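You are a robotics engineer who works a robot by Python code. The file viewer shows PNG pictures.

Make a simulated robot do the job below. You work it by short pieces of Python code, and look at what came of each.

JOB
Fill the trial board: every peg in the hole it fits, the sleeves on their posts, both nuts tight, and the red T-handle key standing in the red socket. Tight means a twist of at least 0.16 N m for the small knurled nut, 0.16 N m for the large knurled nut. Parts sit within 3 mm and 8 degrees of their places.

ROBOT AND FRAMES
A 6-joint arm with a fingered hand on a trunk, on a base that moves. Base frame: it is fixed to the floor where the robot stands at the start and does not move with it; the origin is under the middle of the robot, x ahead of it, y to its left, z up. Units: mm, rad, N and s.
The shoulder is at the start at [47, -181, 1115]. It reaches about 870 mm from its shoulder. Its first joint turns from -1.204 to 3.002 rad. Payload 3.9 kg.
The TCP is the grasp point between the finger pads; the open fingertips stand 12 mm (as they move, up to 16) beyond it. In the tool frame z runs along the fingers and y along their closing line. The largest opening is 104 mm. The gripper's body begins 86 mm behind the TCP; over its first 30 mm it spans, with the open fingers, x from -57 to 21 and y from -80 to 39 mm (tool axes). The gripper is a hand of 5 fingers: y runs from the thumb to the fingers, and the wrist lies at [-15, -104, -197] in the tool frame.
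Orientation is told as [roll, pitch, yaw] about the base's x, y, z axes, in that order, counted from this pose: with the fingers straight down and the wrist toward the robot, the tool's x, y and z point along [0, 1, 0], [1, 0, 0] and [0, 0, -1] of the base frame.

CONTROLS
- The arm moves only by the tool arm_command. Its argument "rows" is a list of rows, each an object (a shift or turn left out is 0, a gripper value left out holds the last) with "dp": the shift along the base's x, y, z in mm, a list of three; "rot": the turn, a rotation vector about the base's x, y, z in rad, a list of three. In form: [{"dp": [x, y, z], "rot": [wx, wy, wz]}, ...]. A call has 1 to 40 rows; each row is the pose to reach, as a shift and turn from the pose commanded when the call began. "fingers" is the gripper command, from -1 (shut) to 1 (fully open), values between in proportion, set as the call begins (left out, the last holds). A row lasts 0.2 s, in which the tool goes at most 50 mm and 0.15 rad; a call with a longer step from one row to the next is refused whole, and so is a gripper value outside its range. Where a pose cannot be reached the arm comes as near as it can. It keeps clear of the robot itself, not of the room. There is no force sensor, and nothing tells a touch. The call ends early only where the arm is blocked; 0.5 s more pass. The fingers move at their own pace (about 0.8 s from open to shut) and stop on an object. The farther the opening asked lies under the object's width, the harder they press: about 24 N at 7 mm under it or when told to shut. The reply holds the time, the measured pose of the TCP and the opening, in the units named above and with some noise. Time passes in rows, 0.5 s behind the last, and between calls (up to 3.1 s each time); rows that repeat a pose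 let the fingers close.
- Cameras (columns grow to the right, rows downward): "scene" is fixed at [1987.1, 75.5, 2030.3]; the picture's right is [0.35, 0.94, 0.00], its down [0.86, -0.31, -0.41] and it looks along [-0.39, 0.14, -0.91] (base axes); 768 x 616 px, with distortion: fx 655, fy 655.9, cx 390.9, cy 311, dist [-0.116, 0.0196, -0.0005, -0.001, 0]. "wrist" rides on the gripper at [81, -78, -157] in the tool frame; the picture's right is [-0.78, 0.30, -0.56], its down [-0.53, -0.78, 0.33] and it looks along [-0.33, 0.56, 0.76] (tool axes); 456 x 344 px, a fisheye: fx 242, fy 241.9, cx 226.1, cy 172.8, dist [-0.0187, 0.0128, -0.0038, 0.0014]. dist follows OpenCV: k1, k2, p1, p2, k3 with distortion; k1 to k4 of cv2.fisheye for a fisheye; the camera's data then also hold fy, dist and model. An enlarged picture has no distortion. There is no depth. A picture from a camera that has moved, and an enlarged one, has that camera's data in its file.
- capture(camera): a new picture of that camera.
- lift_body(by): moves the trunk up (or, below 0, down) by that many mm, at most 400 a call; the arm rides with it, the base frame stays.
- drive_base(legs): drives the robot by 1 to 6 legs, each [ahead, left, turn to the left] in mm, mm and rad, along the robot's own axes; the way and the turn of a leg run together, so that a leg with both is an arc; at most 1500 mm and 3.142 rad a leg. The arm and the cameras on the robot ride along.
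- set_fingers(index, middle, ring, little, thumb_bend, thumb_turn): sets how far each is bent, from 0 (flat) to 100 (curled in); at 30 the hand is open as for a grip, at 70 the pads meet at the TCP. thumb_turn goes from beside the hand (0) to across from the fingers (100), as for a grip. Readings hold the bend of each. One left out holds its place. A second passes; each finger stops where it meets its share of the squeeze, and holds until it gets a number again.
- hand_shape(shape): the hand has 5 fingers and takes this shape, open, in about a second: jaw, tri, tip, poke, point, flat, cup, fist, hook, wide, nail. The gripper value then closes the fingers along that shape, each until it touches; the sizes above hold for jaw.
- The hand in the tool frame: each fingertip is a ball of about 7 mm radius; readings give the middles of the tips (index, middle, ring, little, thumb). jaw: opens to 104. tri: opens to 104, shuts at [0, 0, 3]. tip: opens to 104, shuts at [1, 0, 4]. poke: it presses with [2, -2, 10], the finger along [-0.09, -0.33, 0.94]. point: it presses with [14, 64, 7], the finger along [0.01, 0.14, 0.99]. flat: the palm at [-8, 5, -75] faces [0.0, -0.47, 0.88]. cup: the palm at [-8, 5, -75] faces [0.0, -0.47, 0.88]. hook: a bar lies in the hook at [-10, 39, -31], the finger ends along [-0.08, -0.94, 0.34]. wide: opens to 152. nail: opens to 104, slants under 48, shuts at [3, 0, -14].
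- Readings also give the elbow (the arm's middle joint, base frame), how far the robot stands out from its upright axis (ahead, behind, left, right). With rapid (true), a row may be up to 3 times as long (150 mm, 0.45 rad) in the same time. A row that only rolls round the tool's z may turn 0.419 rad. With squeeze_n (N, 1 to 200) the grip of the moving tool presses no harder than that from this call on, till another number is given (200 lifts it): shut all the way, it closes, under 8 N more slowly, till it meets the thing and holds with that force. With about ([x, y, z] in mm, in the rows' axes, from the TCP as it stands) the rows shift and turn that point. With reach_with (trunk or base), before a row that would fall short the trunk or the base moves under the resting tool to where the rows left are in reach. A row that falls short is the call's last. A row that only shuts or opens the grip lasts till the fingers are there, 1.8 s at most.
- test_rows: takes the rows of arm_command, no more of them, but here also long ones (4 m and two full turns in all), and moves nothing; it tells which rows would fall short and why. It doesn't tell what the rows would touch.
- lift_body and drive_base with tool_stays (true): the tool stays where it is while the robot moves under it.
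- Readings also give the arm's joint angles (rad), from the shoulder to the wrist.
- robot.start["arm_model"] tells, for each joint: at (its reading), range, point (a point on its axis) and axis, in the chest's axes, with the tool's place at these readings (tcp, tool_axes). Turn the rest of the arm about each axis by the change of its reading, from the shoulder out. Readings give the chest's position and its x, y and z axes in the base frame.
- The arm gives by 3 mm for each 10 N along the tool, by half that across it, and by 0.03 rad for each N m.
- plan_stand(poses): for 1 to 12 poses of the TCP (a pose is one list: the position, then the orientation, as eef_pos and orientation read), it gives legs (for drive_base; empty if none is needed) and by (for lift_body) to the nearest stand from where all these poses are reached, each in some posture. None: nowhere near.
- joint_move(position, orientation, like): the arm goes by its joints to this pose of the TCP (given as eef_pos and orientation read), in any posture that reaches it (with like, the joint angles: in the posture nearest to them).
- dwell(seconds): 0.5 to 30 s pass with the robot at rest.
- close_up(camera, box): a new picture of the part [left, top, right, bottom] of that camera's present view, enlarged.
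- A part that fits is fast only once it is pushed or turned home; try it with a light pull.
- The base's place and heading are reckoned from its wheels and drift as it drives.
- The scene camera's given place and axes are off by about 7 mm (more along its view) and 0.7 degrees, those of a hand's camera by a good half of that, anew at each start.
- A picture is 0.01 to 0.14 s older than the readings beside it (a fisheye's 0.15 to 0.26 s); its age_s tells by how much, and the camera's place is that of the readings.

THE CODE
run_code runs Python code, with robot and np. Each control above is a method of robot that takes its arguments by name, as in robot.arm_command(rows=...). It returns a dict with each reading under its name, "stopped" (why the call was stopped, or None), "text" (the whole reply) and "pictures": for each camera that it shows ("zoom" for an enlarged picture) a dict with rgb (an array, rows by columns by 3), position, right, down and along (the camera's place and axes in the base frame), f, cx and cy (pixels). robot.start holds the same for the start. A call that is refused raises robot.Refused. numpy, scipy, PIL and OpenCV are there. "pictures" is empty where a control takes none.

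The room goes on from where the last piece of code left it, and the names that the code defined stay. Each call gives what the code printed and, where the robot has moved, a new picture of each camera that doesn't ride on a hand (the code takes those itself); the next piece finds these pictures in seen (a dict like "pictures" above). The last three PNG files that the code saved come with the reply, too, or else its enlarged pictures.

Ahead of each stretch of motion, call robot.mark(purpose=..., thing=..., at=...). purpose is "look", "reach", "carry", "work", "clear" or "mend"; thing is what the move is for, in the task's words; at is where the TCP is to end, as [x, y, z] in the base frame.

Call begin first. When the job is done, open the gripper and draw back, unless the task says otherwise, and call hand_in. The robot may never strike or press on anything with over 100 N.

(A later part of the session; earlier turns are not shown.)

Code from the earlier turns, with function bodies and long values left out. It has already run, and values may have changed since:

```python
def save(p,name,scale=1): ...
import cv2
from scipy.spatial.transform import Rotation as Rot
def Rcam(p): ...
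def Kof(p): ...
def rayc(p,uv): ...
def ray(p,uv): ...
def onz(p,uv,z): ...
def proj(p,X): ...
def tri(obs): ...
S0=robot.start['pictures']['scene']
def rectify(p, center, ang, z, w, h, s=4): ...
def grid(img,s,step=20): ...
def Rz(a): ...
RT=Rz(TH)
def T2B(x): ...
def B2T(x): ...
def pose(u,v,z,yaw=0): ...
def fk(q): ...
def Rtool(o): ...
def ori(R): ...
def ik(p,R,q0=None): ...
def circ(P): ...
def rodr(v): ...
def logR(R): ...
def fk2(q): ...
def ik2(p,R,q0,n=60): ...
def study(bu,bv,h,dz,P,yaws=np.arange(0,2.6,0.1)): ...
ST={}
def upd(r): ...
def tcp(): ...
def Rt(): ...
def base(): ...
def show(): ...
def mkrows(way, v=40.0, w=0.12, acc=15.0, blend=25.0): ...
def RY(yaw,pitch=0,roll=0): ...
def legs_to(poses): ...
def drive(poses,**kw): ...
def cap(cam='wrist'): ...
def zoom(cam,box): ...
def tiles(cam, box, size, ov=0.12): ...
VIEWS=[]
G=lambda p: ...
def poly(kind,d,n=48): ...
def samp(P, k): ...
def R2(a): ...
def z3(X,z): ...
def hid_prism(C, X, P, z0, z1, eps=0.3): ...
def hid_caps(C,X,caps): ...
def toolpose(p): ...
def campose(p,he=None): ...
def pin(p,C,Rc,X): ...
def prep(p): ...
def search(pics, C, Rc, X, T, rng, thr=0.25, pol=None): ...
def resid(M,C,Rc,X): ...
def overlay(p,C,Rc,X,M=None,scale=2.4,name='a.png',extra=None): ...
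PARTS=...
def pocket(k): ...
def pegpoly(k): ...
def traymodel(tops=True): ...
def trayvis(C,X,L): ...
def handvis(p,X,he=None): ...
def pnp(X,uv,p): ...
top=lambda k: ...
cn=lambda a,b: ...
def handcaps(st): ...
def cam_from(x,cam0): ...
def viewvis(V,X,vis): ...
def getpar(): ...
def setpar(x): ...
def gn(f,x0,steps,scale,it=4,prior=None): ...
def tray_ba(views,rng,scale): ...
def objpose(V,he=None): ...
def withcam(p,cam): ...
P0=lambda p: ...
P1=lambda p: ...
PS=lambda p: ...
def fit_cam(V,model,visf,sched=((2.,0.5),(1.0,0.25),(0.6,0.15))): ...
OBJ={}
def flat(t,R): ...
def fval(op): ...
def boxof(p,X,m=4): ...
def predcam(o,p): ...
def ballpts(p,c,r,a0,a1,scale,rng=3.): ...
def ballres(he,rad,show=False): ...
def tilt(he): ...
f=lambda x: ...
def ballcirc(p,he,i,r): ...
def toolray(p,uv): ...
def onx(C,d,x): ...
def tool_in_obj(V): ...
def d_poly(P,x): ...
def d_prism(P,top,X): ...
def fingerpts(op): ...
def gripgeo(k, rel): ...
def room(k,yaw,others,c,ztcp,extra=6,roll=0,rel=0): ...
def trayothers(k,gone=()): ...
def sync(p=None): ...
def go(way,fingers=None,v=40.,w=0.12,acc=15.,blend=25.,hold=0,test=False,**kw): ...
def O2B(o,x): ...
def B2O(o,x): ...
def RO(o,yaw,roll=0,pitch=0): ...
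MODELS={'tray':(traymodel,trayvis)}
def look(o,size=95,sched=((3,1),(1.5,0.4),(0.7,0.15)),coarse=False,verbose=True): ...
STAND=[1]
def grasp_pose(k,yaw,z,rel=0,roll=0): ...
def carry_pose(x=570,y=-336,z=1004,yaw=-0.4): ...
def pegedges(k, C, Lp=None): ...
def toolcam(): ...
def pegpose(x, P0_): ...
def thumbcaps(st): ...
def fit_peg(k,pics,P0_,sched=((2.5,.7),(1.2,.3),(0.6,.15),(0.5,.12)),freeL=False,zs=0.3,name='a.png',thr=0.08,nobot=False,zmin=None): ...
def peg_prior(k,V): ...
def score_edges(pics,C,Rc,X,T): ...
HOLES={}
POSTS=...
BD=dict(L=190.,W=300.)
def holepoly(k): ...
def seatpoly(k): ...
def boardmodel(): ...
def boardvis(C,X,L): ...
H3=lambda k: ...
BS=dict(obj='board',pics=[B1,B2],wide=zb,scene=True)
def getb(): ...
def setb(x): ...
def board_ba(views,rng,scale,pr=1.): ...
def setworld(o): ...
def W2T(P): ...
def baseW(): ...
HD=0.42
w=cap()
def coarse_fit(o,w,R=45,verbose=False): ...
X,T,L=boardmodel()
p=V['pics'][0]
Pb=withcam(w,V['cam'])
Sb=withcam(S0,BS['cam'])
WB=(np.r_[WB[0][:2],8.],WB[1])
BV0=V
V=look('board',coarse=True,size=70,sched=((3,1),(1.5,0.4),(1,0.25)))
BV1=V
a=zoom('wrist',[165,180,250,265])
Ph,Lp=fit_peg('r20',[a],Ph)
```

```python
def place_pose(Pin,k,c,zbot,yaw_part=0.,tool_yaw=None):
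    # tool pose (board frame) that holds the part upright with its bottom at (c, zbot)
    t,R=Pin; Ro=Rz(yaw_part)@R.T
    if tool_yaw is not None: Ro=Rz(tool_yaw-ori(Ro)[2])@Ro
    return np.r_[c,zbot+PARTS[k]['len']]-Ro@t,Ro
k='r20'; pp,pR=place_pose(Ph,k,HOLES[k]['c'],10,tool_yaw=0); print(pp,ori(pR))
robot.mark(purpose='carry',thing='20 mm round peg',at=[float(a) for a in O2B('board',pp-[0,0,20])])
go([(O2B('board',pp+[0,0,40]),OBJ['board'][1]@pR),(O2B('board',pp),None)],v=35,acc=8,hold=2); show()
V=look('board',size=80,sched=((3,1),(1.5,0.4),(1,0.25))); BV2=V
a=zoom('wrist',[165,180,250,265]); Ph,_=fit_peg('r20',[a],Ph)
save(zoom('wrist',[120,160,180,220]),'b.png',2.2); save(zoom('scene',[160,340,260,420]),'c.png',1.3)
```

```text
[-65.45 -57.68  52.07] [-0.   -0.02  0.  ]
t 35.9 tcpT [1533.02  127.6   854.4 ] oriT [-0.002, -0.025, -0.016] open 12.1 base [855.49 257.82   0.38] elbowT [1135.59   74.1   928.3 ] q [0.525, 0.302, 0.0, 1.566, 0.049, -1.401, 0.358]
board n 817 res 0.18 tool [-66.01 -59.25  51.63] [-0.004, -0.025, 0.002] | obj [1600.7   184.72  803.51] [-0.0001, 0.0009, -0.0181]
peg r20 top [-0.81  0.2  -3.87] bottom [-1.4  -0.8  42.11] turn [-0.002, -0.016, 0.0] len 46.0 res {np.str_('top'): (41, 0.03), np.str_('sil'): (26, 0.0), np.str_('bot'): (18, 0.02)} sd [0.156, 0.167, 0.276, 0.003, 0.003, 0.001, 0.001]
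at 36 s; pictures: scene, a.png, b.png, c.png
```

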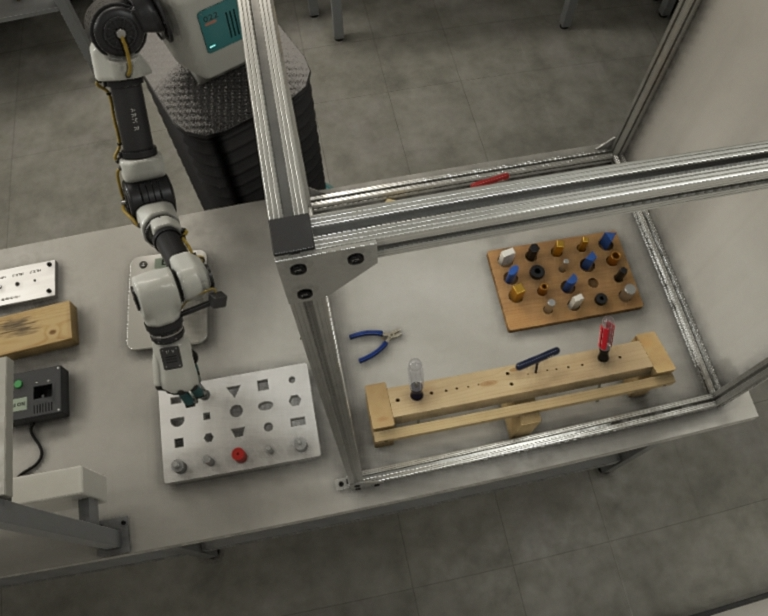

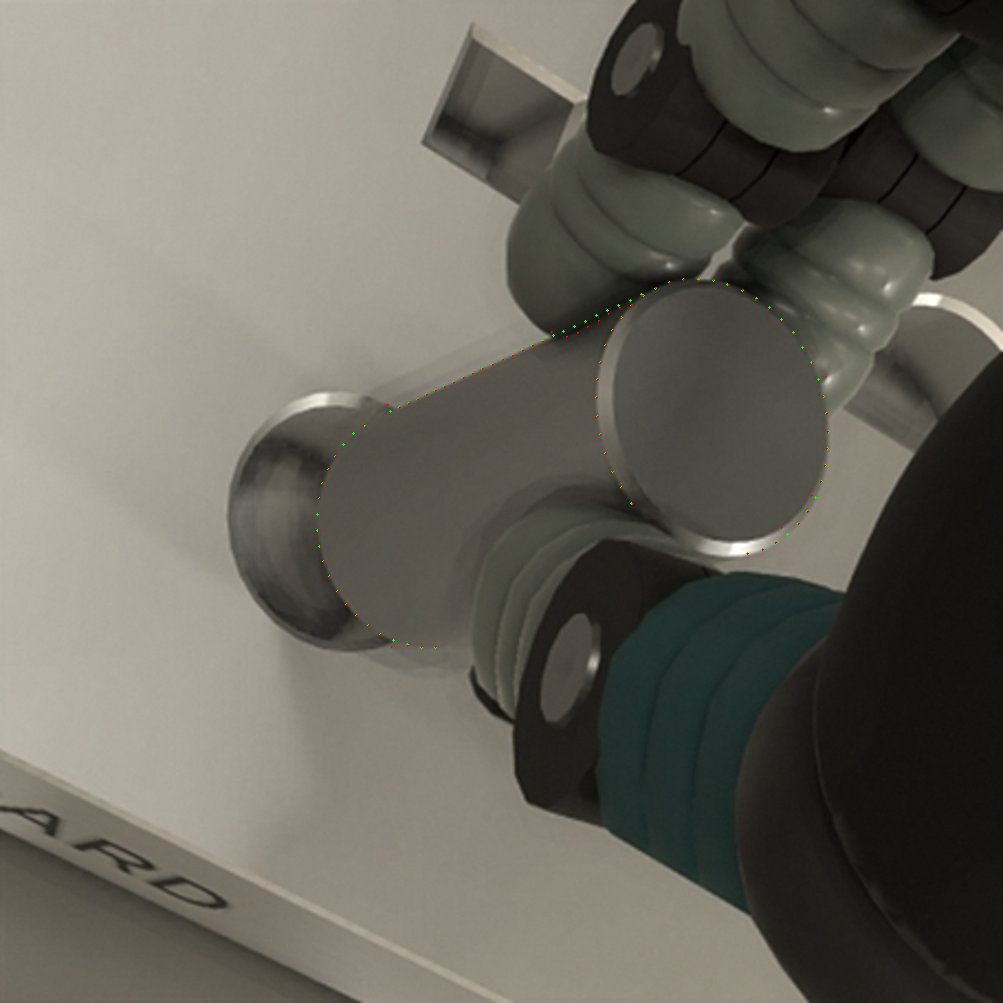

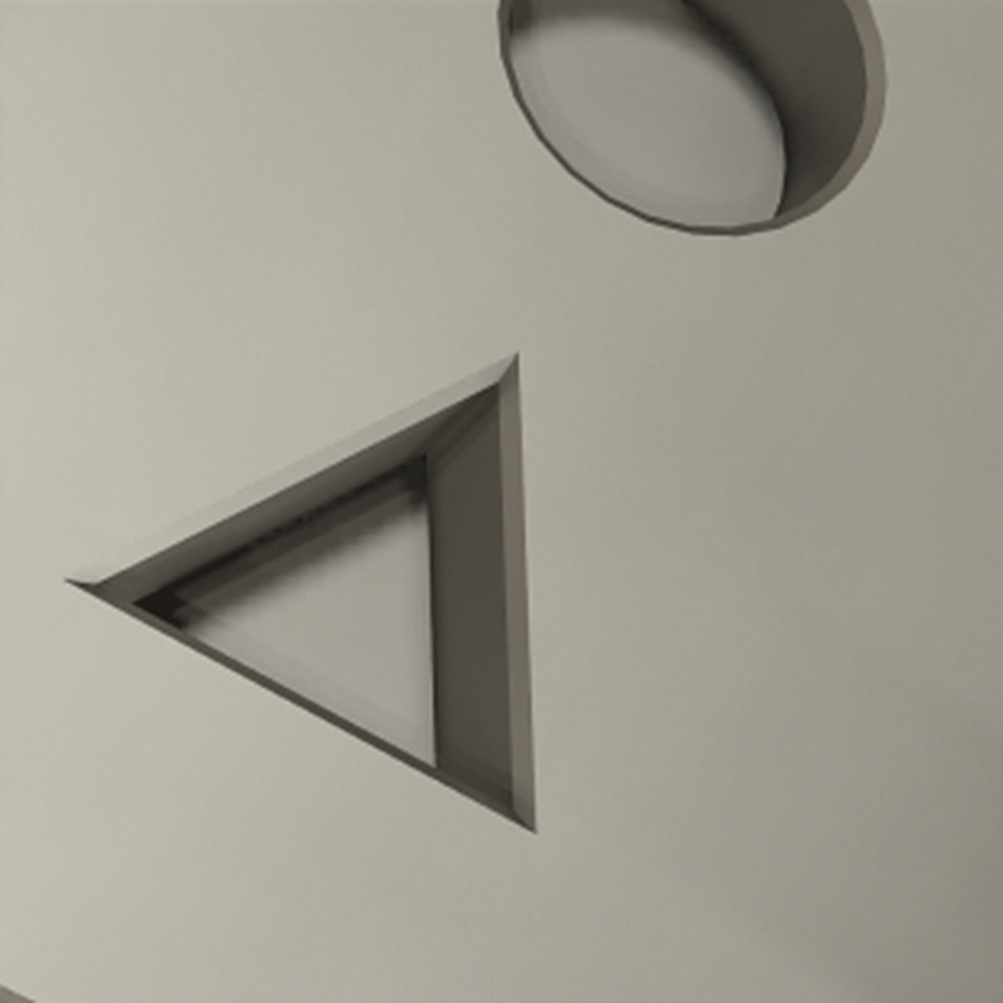

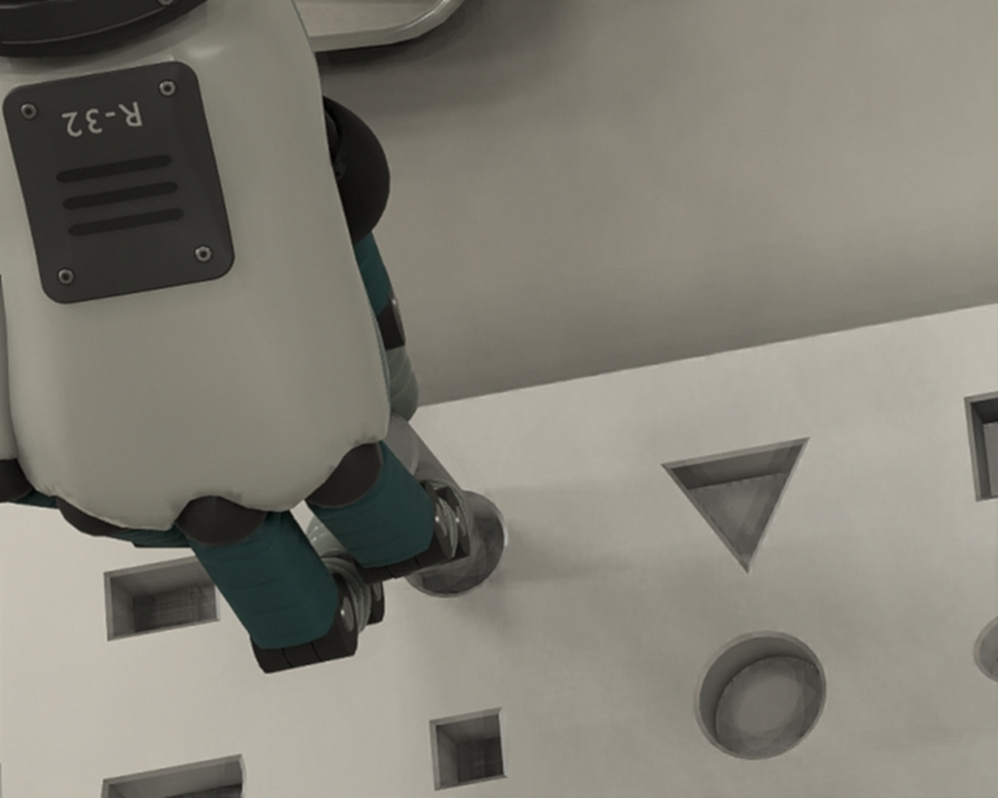

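```python
BD['c']=0.85; BD['cz']=0.85
def boardmodel():
    X=[];T=[];L=[]; P=poly('rect',[BD['L'],BD['W']])
    for i in range(4):
        f=np.linspace(0.05,0.95,30)[:,None]; A,B=P[i],P[(i+1)%4]; X.append(z3(A*(1-f)+B*f,-0.4)); T.append(z3(np.repeat([(B-A)/np.linalg.norm(B-A)],30,0),0)); L+=['edge%d'%i]*30
    for k,h in HOLES.items():
        x,t=samp(holepoly(k),9); X.append(z3(x,0)); T.append(z3(t,0)); L+=['h_'+k]*len(x)
        X.append(z3(x-BD['c']*np.c_[t[:,1],-t[:,0]],-BD['cz'])); T.append(z3(t,0)); L+=['i_'+k]*len(x)
    for k,q in POSTS.items():
        for j,(d,h) in enumerate(q['cyl']):
            x,t=samp(poly('round',[d],32),1); X.append(z3(x+q['c'],h)); T.append(z3(t,0)); L+=['t_%s%d'%(k,j)]*len(x)
            if j==0: X.append(z3(x+q['c'],0)); T.append(z3(t,0)); L+=['b_'+k]*len(x)
    BD['T']=np.concatenate(T)
    return np.concatenate(X),np.concatenate(T),np.array(L)
def boardvis(C,X,L):
    h=np.zeros(len(X),bool); T=BD['T']; d=C-X; d/=np.linalg.norm(d,axis=1)[:,None]; fa=(T[:,1]*d[:,0]-T[:,0]*d[:,1])
    inner=np.char.startswith(L,'i_'); h|=inner&(fa>0.05)
    for k,q in HOLES.items():
        if q['filled']: h|=hid_prism(C,X,seatpoly(k),-5,q['h'],np.where(L=='h_'+k,-0.3,-1.0)[:,None])|(L=='i_'+k)
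    for k,q in POSTS.items():
        for j,(dd,hh) in enumerate(q['cyl']):
            own=(L=='t_%s%d'%(k,j)); h|=hid_prism(C,X,poly('round',[dd],16)+q['c'],-5,hh,np.where(L=='b_'+k,0.4,-0.8)[:,None])&~own
        if 'on' in q: h|=hid_prism(C,X,poly('round',[q['on'][0]],16)+q['c'],-5,q['on'][1],-1.)
    return ~h
MODELS['board']=(boardmodel,boardvis)
_gb,_sb=getb,setb
def getb(): return np.r_[_gb(),BD['c'],BD['cz']]
def setb(x): _sb(x[:-2]); BD['c'],BD['cz']=x[-2:]
_hc2=handcaps
def handcaps(st):
    c=_hc2(st)
    if st.get('held'): c=c+[((0,0,-2),(0,0,st['held'][1]),st['held'][0])]
    return c
ST['held']=(13,42)
for V in (BV0,BV1,BV2):
    for p in V['pics']: p['st']['held']=(13,42)
for k,q in POSTS.items(): print(k,q)
POSTS['key']['cyl'][0][1]=30; POSTS['slS']['cyl'][0][1]=32; POSTS['slL']['cyl'][0][1]=32; POSTS['nutS']['cyl']=[[24,21.],[7,36.]]; POSTS['nutL']['cyl']=[[24,21.],[11,36.]]
for rng,sc in ((1.5,0.5),(1.0,0.3),(0.7,0.2),(0.5,0.15),(0.4,0.1)): board_ba([BS,BV0,BV1,BV2],rng,sc,0.5)
print({k:v for k,v in BD.items() if k!='T'})
for k,q in HOLES.items(): print(k,q['c'],q['dims'],q['dims']-PARTS[k]['dims'])
for k,q in POSTS.items(): print(k,q['c'],np.array(q['cyl']).ravel())
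X,T,L=boardmodel()
for V,i,n in ((BV1,0,'a.png'),(BV1,2,'b.png'),(BV2,4,'c.png')): overlay(V['pics'][i],*V['cam'],X[V['M'][:,0].astype(int)],V['M'],name=n,scale=2.2)
print(tool_in_obj(BV2)[0],ori(tool_in_obj(BV2)[1]).round(4).tolist())
```

```text
nutS {'c': array([ 70.21, 116.15]), 'cyl': [[23.962016112301495, 20.477272550987262], [5.818014043100105, 35.11600864383897]]}
slS {'c': array([70.42, 58.17]), 'cyl': [[10.220592416543184, 31.315817854923008]]}
key {'c': array([70.53,  0.28]), 'cyl': [[23.857577533198395, 28.361856930392026]]}
slL {'c': array([ 70.33, -57.85]), 'cyl': [[15.261852466920594, 31.79505124836984]]}
nutL {'c': array([  70.02, -116.15]), 'cyl': [[24.17616849447374, 20.44479411431907], [10.518293576678465, 35.591791375200025]]}
4862 0.22280098377295587
4870 0.1914747868515309
4827 0.14330087796119859
4777 0.12466189893832245
4761 0.09891261645249094
{'L': np.float64(189.95374365522747), 'W': np.float64(300.4759368364283), 'c': np.float64(-0.03282677920656994), 'cz': np.float64(0.10295338123447706)}
r12 [-65.45 115.86] [12.98] [0.98]
sq20 [-65.56  57.64] [21.35] [1.35]
tri [-65.2   -0.66] [29.12] [3.12]
r20 [-65.46 -58.23] [21.27] [1.27]
rectS [ -64.91 -116.61] [14.19 21.8 ] [2.19 1.8 ]
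hex20 [-22.8  116.43] [21.54] [1.74]
ell [-22.49  58.03] [17.07 28.68] [1.07 0.68]
r24 [-22.51  -0.02] [25.02] [1.02]
sq12 [-22.4  -57.68] [13.] [1.]
D [ -20.39 -116.03] [17.41 26.45] [1.41 0.45]
rectL [ 20.48 115.8 ] [14.79 28.36] [0.79 1.36]
r16 [20.54 58.09] [16.53] [0.53]
trap [20.6  -0.59] [16.9  28.53 15.72] [0.9  2.53 1.72]
hex15 [ 20.58 -57.87] [15.85] [1.05]
sq16 [  21.87 -115.94] [16.55] [0.55]
nutS [ 70.42 116.37] [24.01 23.76  5.56 36.14]
slS [70.49 58.19] [10.1 31.3]
key [70.63  0.04] [23.84 30.52]
slL [ 70.58 -58.19] [15.12 31.63]
nutL [  70.72 -116.21] [23.89 23.68 11.48 37.8 ]
[-66.44 -59.2   52.78] [-0.0052, -0.0218, 0.0018]
at 36 s; pictures: a.png, b.png, c.png
```

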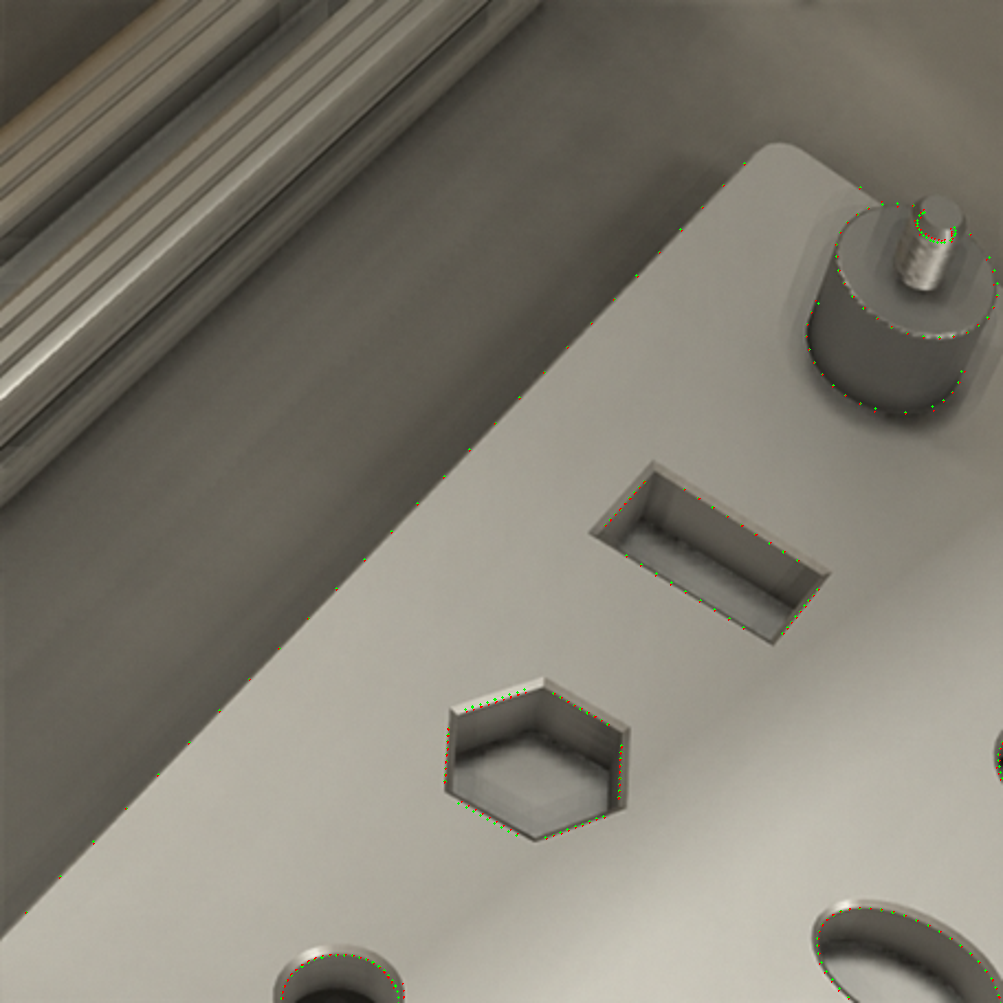

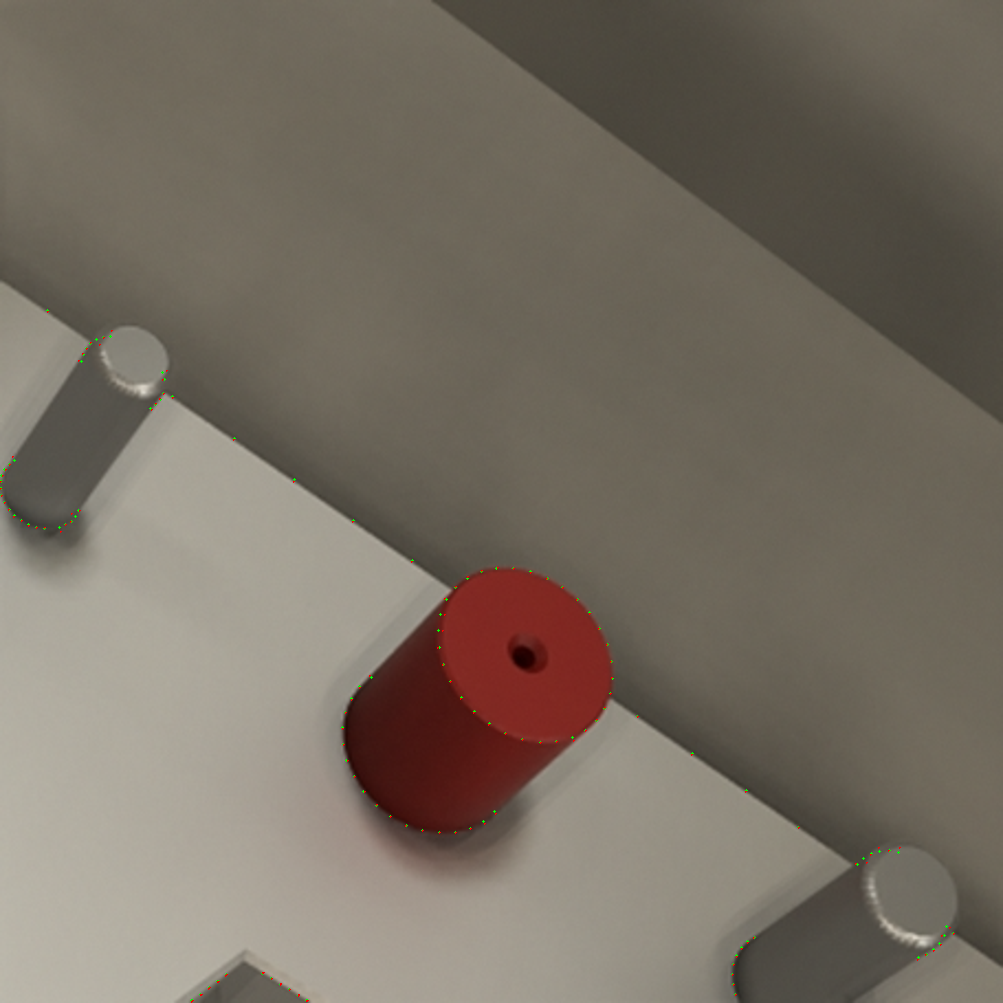

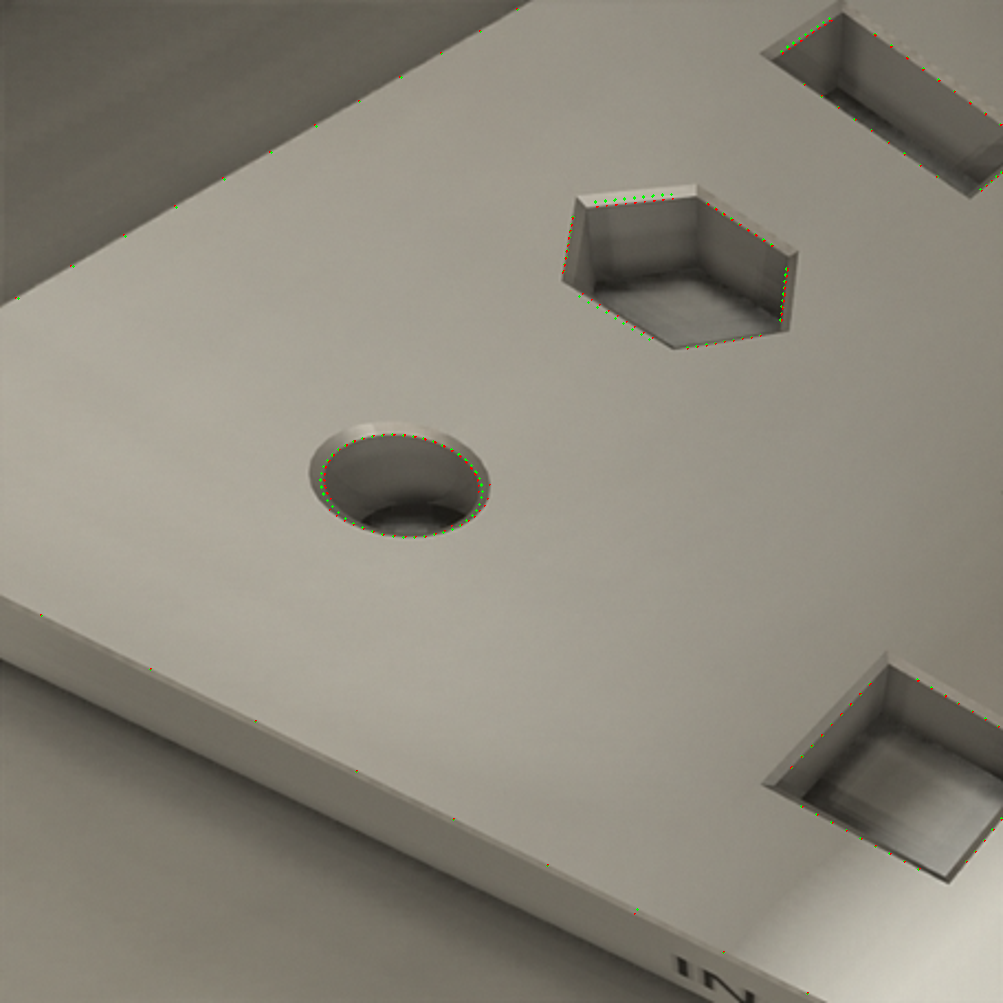

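```python
BD.update(c=1.0,cl=0.2,a0=-65.5,pa=43.,L=190.,W=300.,dD=1.85,cz=1.0)
ROWC={}
for r_,names in enumerate([['r12','sq20','tri','r20','rectS'],['hex20','ell','r24','sq12','D'],['rectL','r16','trap','hex15','sq16']]):
    for c_,n in enumerate(names): ROWC[n]=(r_,c_)
def regrid():
    for n,(r_,c_) in ROWC.items(): HOLES[n]['c']=np.array([BD['a0']+BD['pa']*r_+(BD['dD'] if n=='D' else 0),(2-c_)*58.])
regrid()
for k,b in zip(POSTS,(116,58,0,-58,-116)): POSTS[k]['c']=np.array([70.5,b*1.])
POSTS['nutS']['cyl']=[[24,23.7],[7,39.]]; POSTS['nutL']['cyl']=[[24,23.7],[11,39.]]; POSTS['slS']['cyl']=[[10.,33.5]]; POSTS['slL']['cyl']=[[15.,33.5]]; POSTS['key']['cyl']=[[24,30.]]
def boardmodel():
    X=[];T=[];L=[]; P=poly('rect',[BD['L'],BD['W']])
    for i in range(4):
        f=np.linspace(0.05,0.95,30)[:,None]; A,B=P[i],P[(i+1)%4]; X.append(z3(A*(1-f)+B*f,-0.7)); T.append(z3(np.repeat([(B-A)/np.linalg.norm(B-A)],30,0),0)); L+=['edge%d'%i]*30
    for k,h in HOLES.items():
        x,t=samp(seatpoly(k),9); n=np.c_[t[:,1],-t[:,0]]
        X.append(z3(x+(BD['cl']+BD['c'])*n,0)); T.append(z3(t,0)); L+=['h_'+k]*len(x)
        X.append(z3(x+BD['cl']*n,-BD['cz'])); T.append(z3(t,0)); L+=['i_'+k]*len(x)
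    for k,q in POSTS.items():
        for j,(d,h) in enumerate(q['cyl']):
            x,t=samp(poly('round',[d],32),1); X.append(z3(x+q['c'],h)); T.append(z3(t,0)); L+=['t_%s%d'%(k,j)]*len(x)
    BD['T']=np.concatenate(T)
    return np.concatenate(X),np.concatenate(T),np.array(L)
MODE={'fine':False}
def boardvis(C,X,L):
    h=np.zeros(len(X),bool); T=BD['T']; d=C-X; fa=(T[:,1]*d[:,0]-T[:,0]*d[:,1])/d[:,2]
    inner=np.char.startswith(L,'i_'); outer=np.char.startswith(L,'h_'); h|=inner&(fa>0.1)
    if not MODE['fine']:
        fl=np.isin(L,['h_'+k for k,q in HOLES.items() if q['filled']]); h|=outer&(fa<0.35)&~fl; h|=inner&(fa>-0.15)
    for k,q in HOLES.items():
        if q['filled']: h|=hid_prism(C,X,seatpoly(k),-5,q['h'],np.where(L=='h_'+k,-0.3,-1.0)[:,None])|(L=='i_'+k)
    for k,q in POSTS.items():
        for j,(dd,hh) in enumerate(q['cyl']):
            own=(L=='t_%s%d'%(k,j)); h|=hid_prism(C,X,poly('round',[dd],16)+q['c'],-5,hh,-0.8)&~own
        if 'on' in q: h|=hid_prism(C,X,poly('round',[q['on'][0]],16)+q['c'],-5,q['on'][1],-1.)
    return ~h
MODELS['board']=(boardmodel,boardvis)
KEYS=['L','W','c','cz','cl','a0','pa','dD']
def getb():
    x=[BD[k] for k in KEYS]+[PARTS['hex20']['dims'][0],PARTS['hex15']['dims'][0],*PARTS['D']['dims'],*PARTS['trap']['dims'],*PARTS['rectL']['dims'],*PARTS['ell']['dims'],PARTS['tri']['dims'][0]]
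    for k,q in POSTS.items(): x+=[*q['c'],*np.ravel(q['cyl'])]
    return np.array(x)
def setb(x):
    for k,v in zip(KEYS,x): BD[k]=v
    i=len(KEYS)
    for k in ('hex20','hex15','D','trap','rectL','ell','tri'):
        n=len(PARTS[k]['dims']); PARTS[k]['dims']=np.array(x[i:i+n]); i+=n
    regrid()
    for k,q in POSTS.items():
        n=len(q['cyl']); q['c']=np.array(x[i:i+2]); q['cyl']=np.array(x[i+2:i+2+2*n]).reshape(n,2).tolist(); i+=2+2*n
def fit_board(V):
    m=boardmodel(); MODE['fine']=False; fit_cam(V,m,boardvis,((2.5,0.8),(1.2,0.4),(0.7,0.2))); MODE['fine']=True; fit_cam(V,m,boardvis,((0.45,0.15),(0.35,0.1))); MODE['fine']=False
for V in (BS,BV0,BV1,BV2): fit_board(V); print(V['n'],V['res'])
MODE['fine']=True
for rng,sc in ((0.5,0.15),(0.4,0.1),(0.35,0.08),(0.35,0.08)): board_ba([BS,BV1,BV2],rng,sc,0.3)
MODE['fine']=False
print({k:round(v,2) for k,v in BD.items() if k!='T'})
for k in ('hex20','hex15','D','trap','rectL','ell','tri'): print(k,PARTS[k]['dims'])
for k,q in POSTS.items(): print(k,q['c'],np.array(q['cyl']).ravel())
X,T,L=boardmodel()
for V,i,n in ((BV1,0,'a.png'),(BV2,5,'b.png'),(BV2,4,'c.png')): overlay(V['pics'][i],*V['cam'],X[V['M'][:,0].astype(int)],V['M'],name=n,scale=2.2)
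print(tool_in_obj(BV2)[0],ori(tool_in_obj(BV2)[1]).round(4).tolist())
```

```text
1101 0.2849932803059655
1197 0.14701884199616005
991 0.08599638570450337
888 0.06571496742590285
2997 0.05403428191921523
3067 0.054717881322162626
3069 0.05187967510521787
3082 0.051065865511453916
{'L': np.float64(189.89), 'W': np.float64(299.9), 'c': np.float64(1.01), 'cz': np.float64(0.99), 'cl': np.float64(0.24), 'a0': np.float64(-65.08), 'pa': np.float64(43.04), 'dD': np.float64(2.33)}
hex20 [20.11]
hex15 [15.11]
D [17.34 25.74]
trap [16.19 26.2  14.06]
rectL [14.16 27.09]
ell [16.08 28.  ]
tri [26.08]
nutS [ 70.44 116.24] [23.81 23.34  5.83 39.62]
slS [70.41 58.05] [ 9.94 34.59]
key [70.5  -0.04] [23.9  30.01]
slL [ 70.42 -58.18] [14.91 34.45]
nutL [  70.64 -116.31] [23.89 22.91 11.4  39.85]
[-66.53 -59.34  51.76] [-0.0046, -0.0249, 0.0014]
at 36 s; pictures: a.png, b.png, c.png
```

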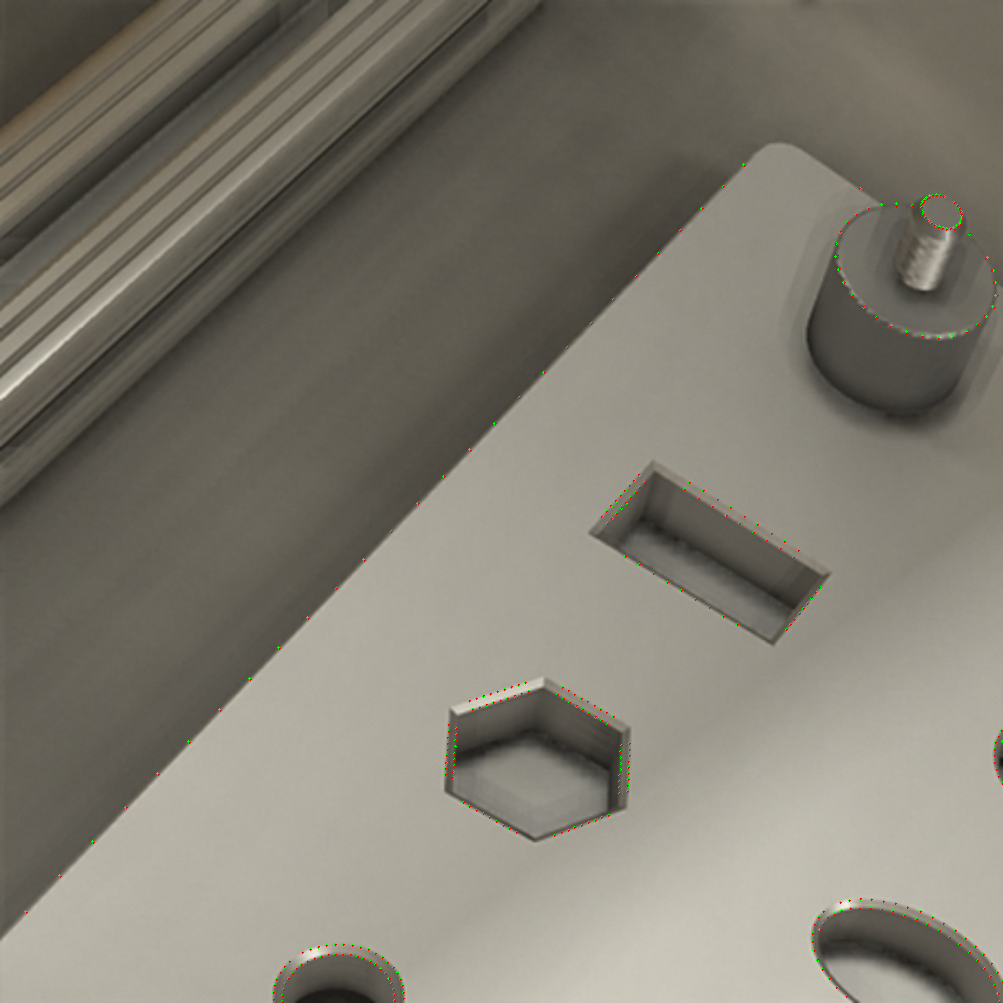

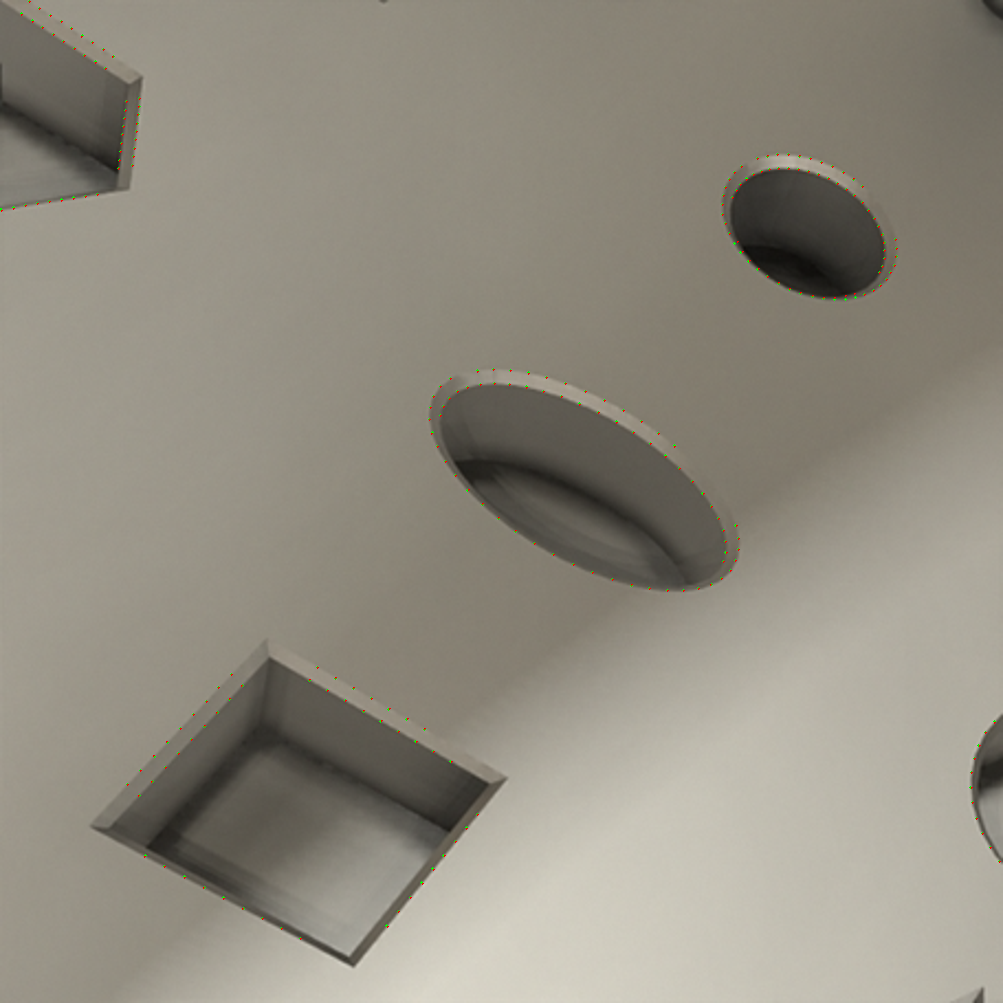

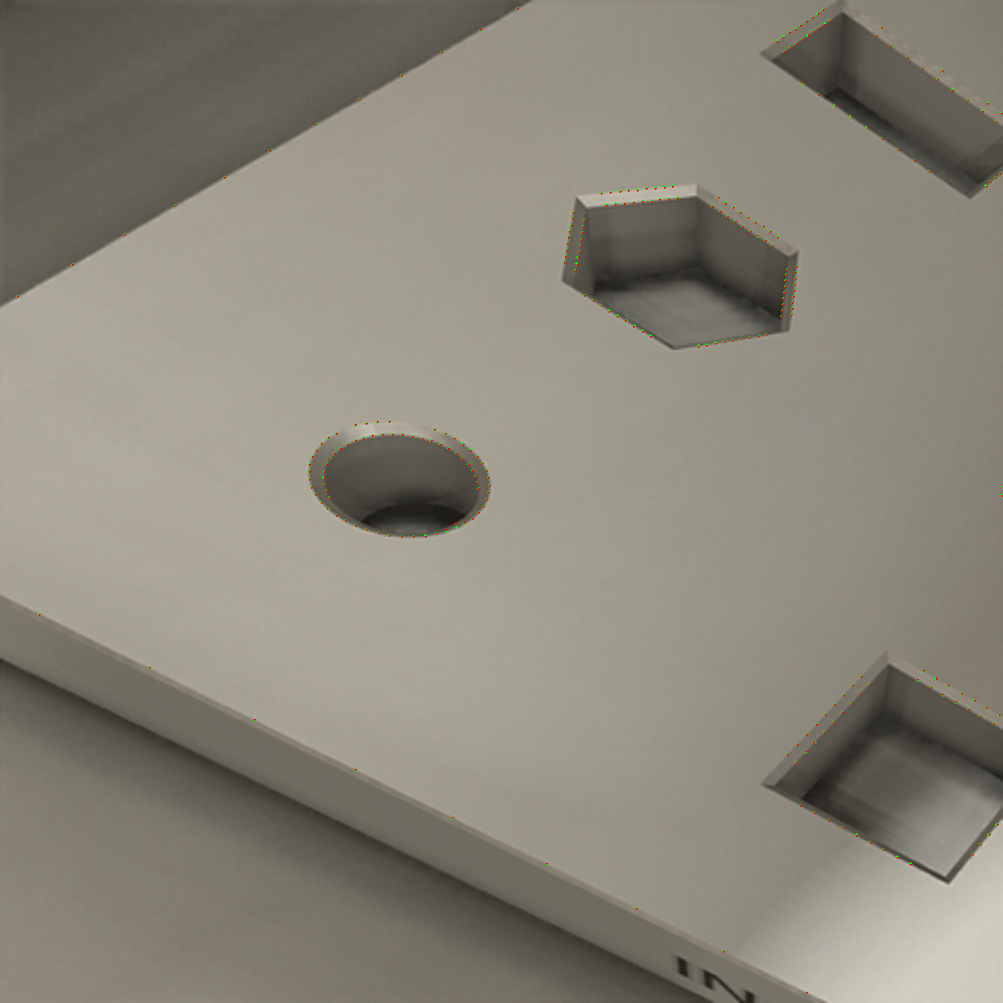

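```python
BD.update(c=1.0,cz=1.0,cl=0.27,a0=-65.05,pa=43.,L=189.9,W=299.9,dD=2.0)
for k,d in dict(hex20=[20],hex15=[15],D=[16,26],trap=[16,26,14],rectL=[14,27],ell=[16,28],tri=[26]).items(): PARTS[k]['dims']=np.array(d,float)
regrid()
for k,b in zip(POSTS,(116,58,0,-58,-116)): POSTS[k]['c']=np.array([70.47,b*1.])
def look(o,size=95,coarse=False,verbose=True):
    w=cap(); mf,vf=MODELS[o]; model=mf(); X=model[0]
    if coarse: coarse_fit(o,w)
    C,Rc=predcam(o,w); Xb=X@OBJ[o][1].T+OBJ[o][0]; ok=handvis(w,Xb); uv=proj(w,Xb[ok]); uv=uv[(uv[:,0]>40)&(uv[:,0]<330)&(uv[:,1]>20)&(uv[:,1]<339)]
    lo,hi=np.percentile(uv,2,axis=0)-4,np.percentile(uv,98,axis=0)+4
    V=dict(obj=o,stand=STAND[0],pics=tiles('wrist',[*lo,*hi],size),cam=(C,Rc),plain=w)
    if o=='board':
        fit_cam(V,model,vf,((4,1.2),)); fit_board(V)
    else: fit_cam(V,model,vf,((4,1.2),(2.5,.8),(1.5,0.4),(0.7,0.15)))
    OBJ[o]=objpose(V); sync(w); VIEWS.append(V)
    t,R=tool_in_obj(V); V['tool']=(t,R)
    if verbose: print(o,'n',V['n'],'res %.2f'%V['res'],'tool',t,ori(R).round(3).tolist(),'| obj',B2T(OBJ[o][0]),Rot.from_matrix(RT.T@OBJ[o][1]).as_euler('xyz').round(4).tolist())
    return V
PBOX=[165,180,250,265]
def pegstate(k,V,Pin,c):
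    t,R=V['tool']; Rp=R@Pin[1]; top=t+R@Pin[0]; bot=top+Rp@[0,0,-PARTS[k]['len']]
    print('  ->',k,'bottom off',(bot-np.r_[c,0]).round(2),'top off',(top-np.r_[c,0]).round(2),'yaw %.3f'%np.arctan2(Rp[1,0],Rp[0,0])); return bot-np.r_[c,0],top-np.r_[c,0],np.arctan2(Rp[1,0],Rp[0,0])
fit_board(BV2); OBJ['board']=objpose(BV2); sync(BV2['plain'])
k='r20'; pp,pR=place_pose(Ph,k,HOLES[k]['c'],2.5,tool_yaw=0)
go([(O2B('board',pp),OBJ['board'][1]@pR)],v=5,acc=3,hold=2)
V=look('board'); a=zoom('wrist',PBOX); Ph,_=fit_peg(k,[a],Ph,sched=((1,.3),(0.6,.15),(0.4,.1))); pegstate(k,V,Ph,HOLES[k]['c'])
```

```text
board n 847 res 0.04 tool [-66.37 -56.02  45.6 ] [0.009, -0.024, 0.001] | obj [1600.57  183.84  802.16] [0.0007, 0.0023, -0.0168]
peg r20 top [-0.83  0.22 -3.84] bottom [-1.42 -0.8  42.15] turn [0.001, 0.0, 0.0] len 46.0 res {np.str_('top'): (40, 0.04), np.str_('sil'): (26, 0.01), np.str_('bot'): (21, 0.01)} sd [0.148, 0.158, 0.269, 0.003, 0.003, 0.001, 0.001]
  -> r20 bottom off [-1.1   0.93  3.43] top off [-1.2   1.12 49.43] yaw -0.549
at 37 s; pictures: scene, a.png
```

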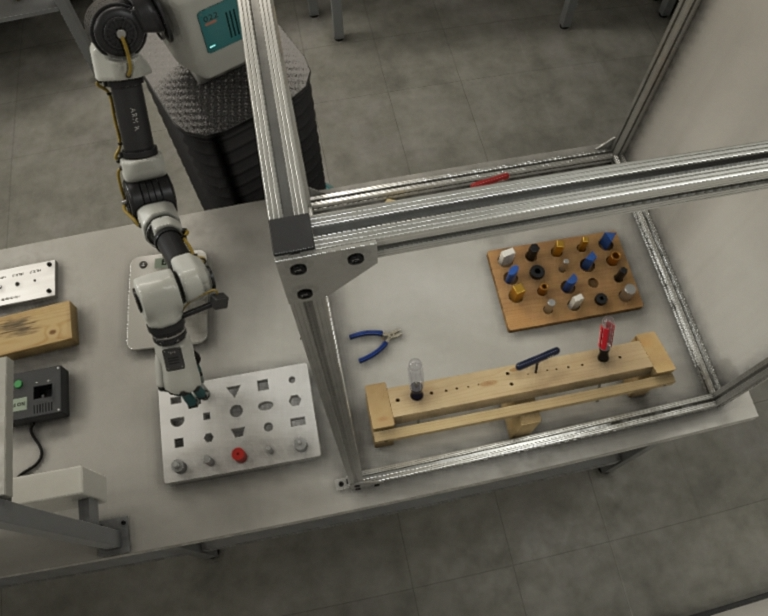

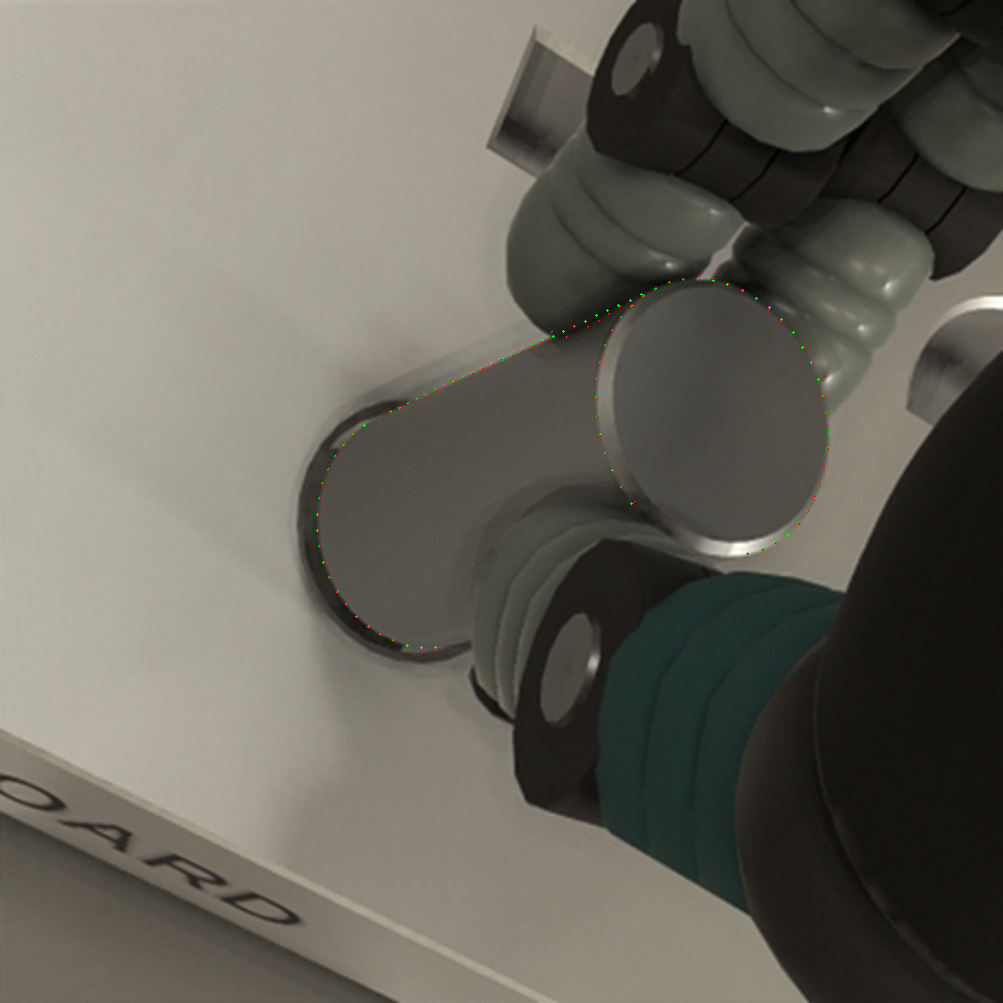

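```python
def stepto(k,Pin,c,zs,V,yaw_part=0.,keep_yaw=False,rot=True,v=4,acc=2,hold=2,**kw):
    t,R=V['tool']
    pp,pR=place_pose(Pin,k,c,0,yaw_part,tool_yaw=ori(R)[2] if keep_yaw else None)
    if not rot:
        pR=R; pp=np.r_[c,0]-R@(Pin[0]+Pin[1]@[0,0,-PARTS[k]['len']])
    return go([(O2B('board',pp+[0,0,z]),OBJ['board'][1]@pR) for z in zs],v=v,acc=acc,blend=1,hold=hold,**kw)
def check(k,Pin,c,name='a.png',zmin=None,zs=0.15):
    V=look('board',verbose=False); a=zoom('wrist',PBOX); V['peg']=a
    t,R=V['tool']; topz=(t+R@Pin[0])[2]
    P,_=fit_peg(k,[a],Pin,sched=((1.5,.5),(1,.3),(0.6,.15),(0.4,.1)),name=name,zs=zs,zmin=-topz+1.5 if topz<PARTS[k]['len']-0.5 else None)
    print('  board n',V['n'],'res %.2f'%V['res'],'tool',t,ori(R).round(3).tolist(),'open',ST['opening']); s=pegstate(k,V,P,c)
    return V,P,s
stepto(k,Ph,HOLES[k]['c'],[2.,-1.5],V,rot=False)
V,Ph,s=check(k,Ph,HOLES[k]['c'])
```

```text
peg r20 top [-0.83  0.21 -3.83] bottom [-1.3  -0.93 42.15] turn [0.002, 0.003, 0.0] len 46.0 res {np.str_('top'): (40, 0.02), np.str_('sil'): (24, 0.03)} sd [0.099, 0.111, 0.149, 0.01, 0.008, 0.001, 0.001]
  board n 846 res 0.03 tool [-64.92 -56.42  40.45] [0.008, -0.025, 0.0] open 12.2
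  -> r20 bottom off [ 0.25  0.63 -1.72] top off [ 0.25  0.72 44.28] yaw -0.550
at 38 s; pictures: scene, a.png
```

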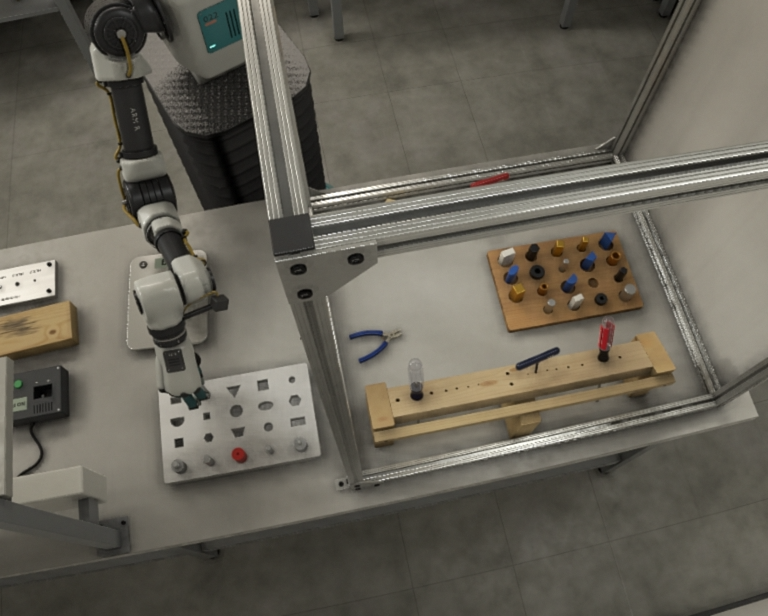

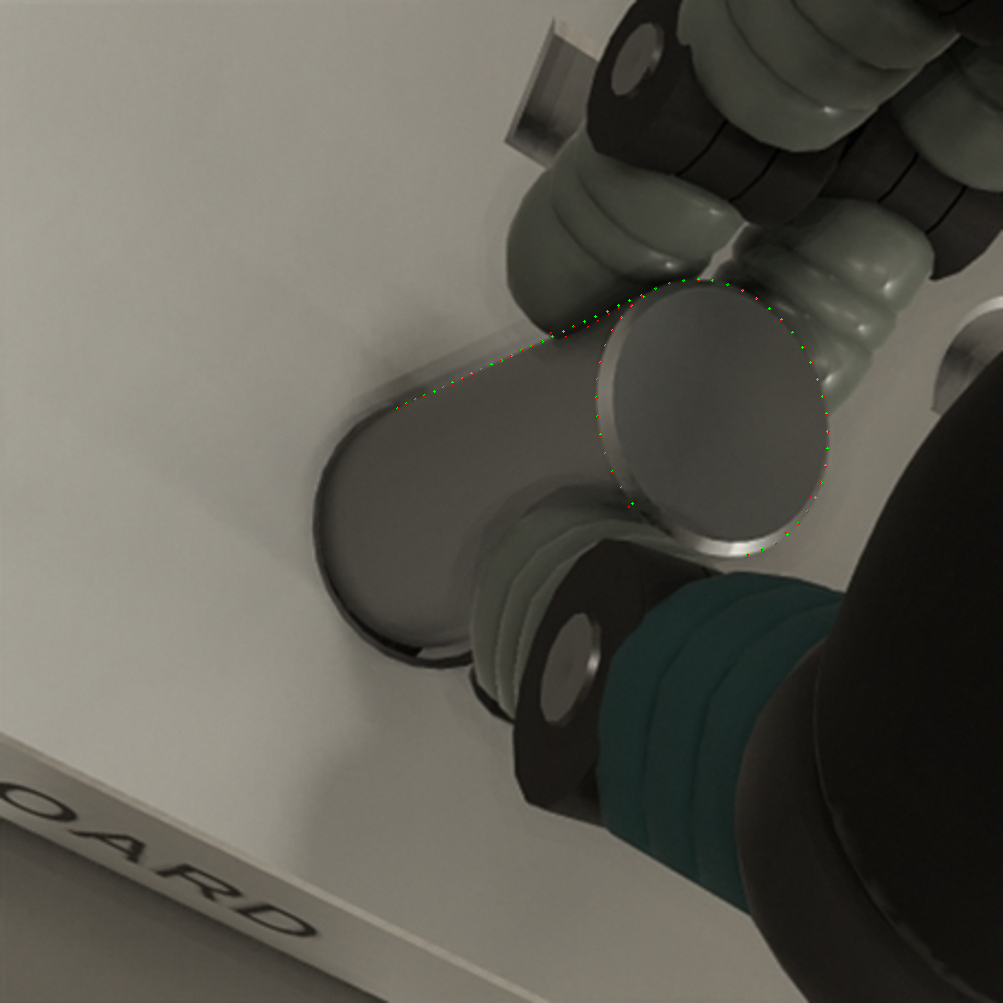

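```python
for VV in (BV1,BV2):
  C,Rc=VV['cam']
  for kk in ('sq20','tri','hex20'):
    x,t=samp(seatpoly(kk),20); n=np.c_[t[:,1],-t[:,0]]; x=x+0.27*n; fr=((C[:2]-x)*n).sum(1)<0; out=[]
    for d in np.arange(12,25,1.):
        X=z3(x[fr],-d); u=X+(C-X)*(d/(C[2]+d)); ok=d_poly((seatpoly(kk)-HOLES[kk]['c'])*0.9+HOLES[kk]['c'],u[:,:2])==0
        out.append(score_edges(VV['pics'],C,Rc,X[ok],z3(t[fr],0)[ok]) if ok.sum()>3 else 0)
    print(kk,np.array(out))
robot.mark(purpose='work',thing='20 mm round peg',at=[float(a) for a in O2B('board',np.r_[HOLES[k]['c'],26])])
stepto(k,Ph,HOLES[k]['c'],[-3,-13],V,rot=False,v=4)
V,Ph,s=check(k,Ph,HOLES[k]['c'])
```

```text
sq20 [0.   0.04 0.32 0.1  0.04 0.05 0.16 0.21 0.07 0.   0.   0.04 0.51]
tri [0.05 0.29 0.   0.48 1.65 0.13 0.   0.   0.01 0.   0.   0.01 0.05]
hex20 [0.   0.04 0.14 0.3  0.31 0.15 0.07 0.09 0.28 0.27 0.18 0.02 0.  ]
sq20 [0.01 0.01 0.14 0.22 0.24 0.06 0.05 0.01 0.   0.04 0.12 0.16 0.13]
tri [0.03 0.14 0.45 0.45 1.15 0.17 0.02 0.02 0.09 0.19 0.19 0.1  0.04]
hex20 [0.01 0.01 0.08 0.11 0.21 0.06 0.1  0.29 0.06 0.   0.01 0.01 0.01]
peg r20 top [-0.86  0.14 -3.83] bottom [-0.61 -1.03 42.15] turn [0.001, 0.016, 0.0] len 46.0 res {np.str_('top'): (40, 0.04), np.str_('sil'): (19, 0.1)} sd [0.101, 0.114, 0.149, 0.011, 0.009, 0.001, 0.001]
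  board n 848 res 0.04 tool [-65.54 -57.55  29.75] [0.009, -0.025, 0.001] open 12.1
  -> r20 bottom off [ -0.47   0.23 -12.42] top off [-0.45 -0.45 33.57] yaw -0.549
at 40 s; pictures: scene, a.png
```

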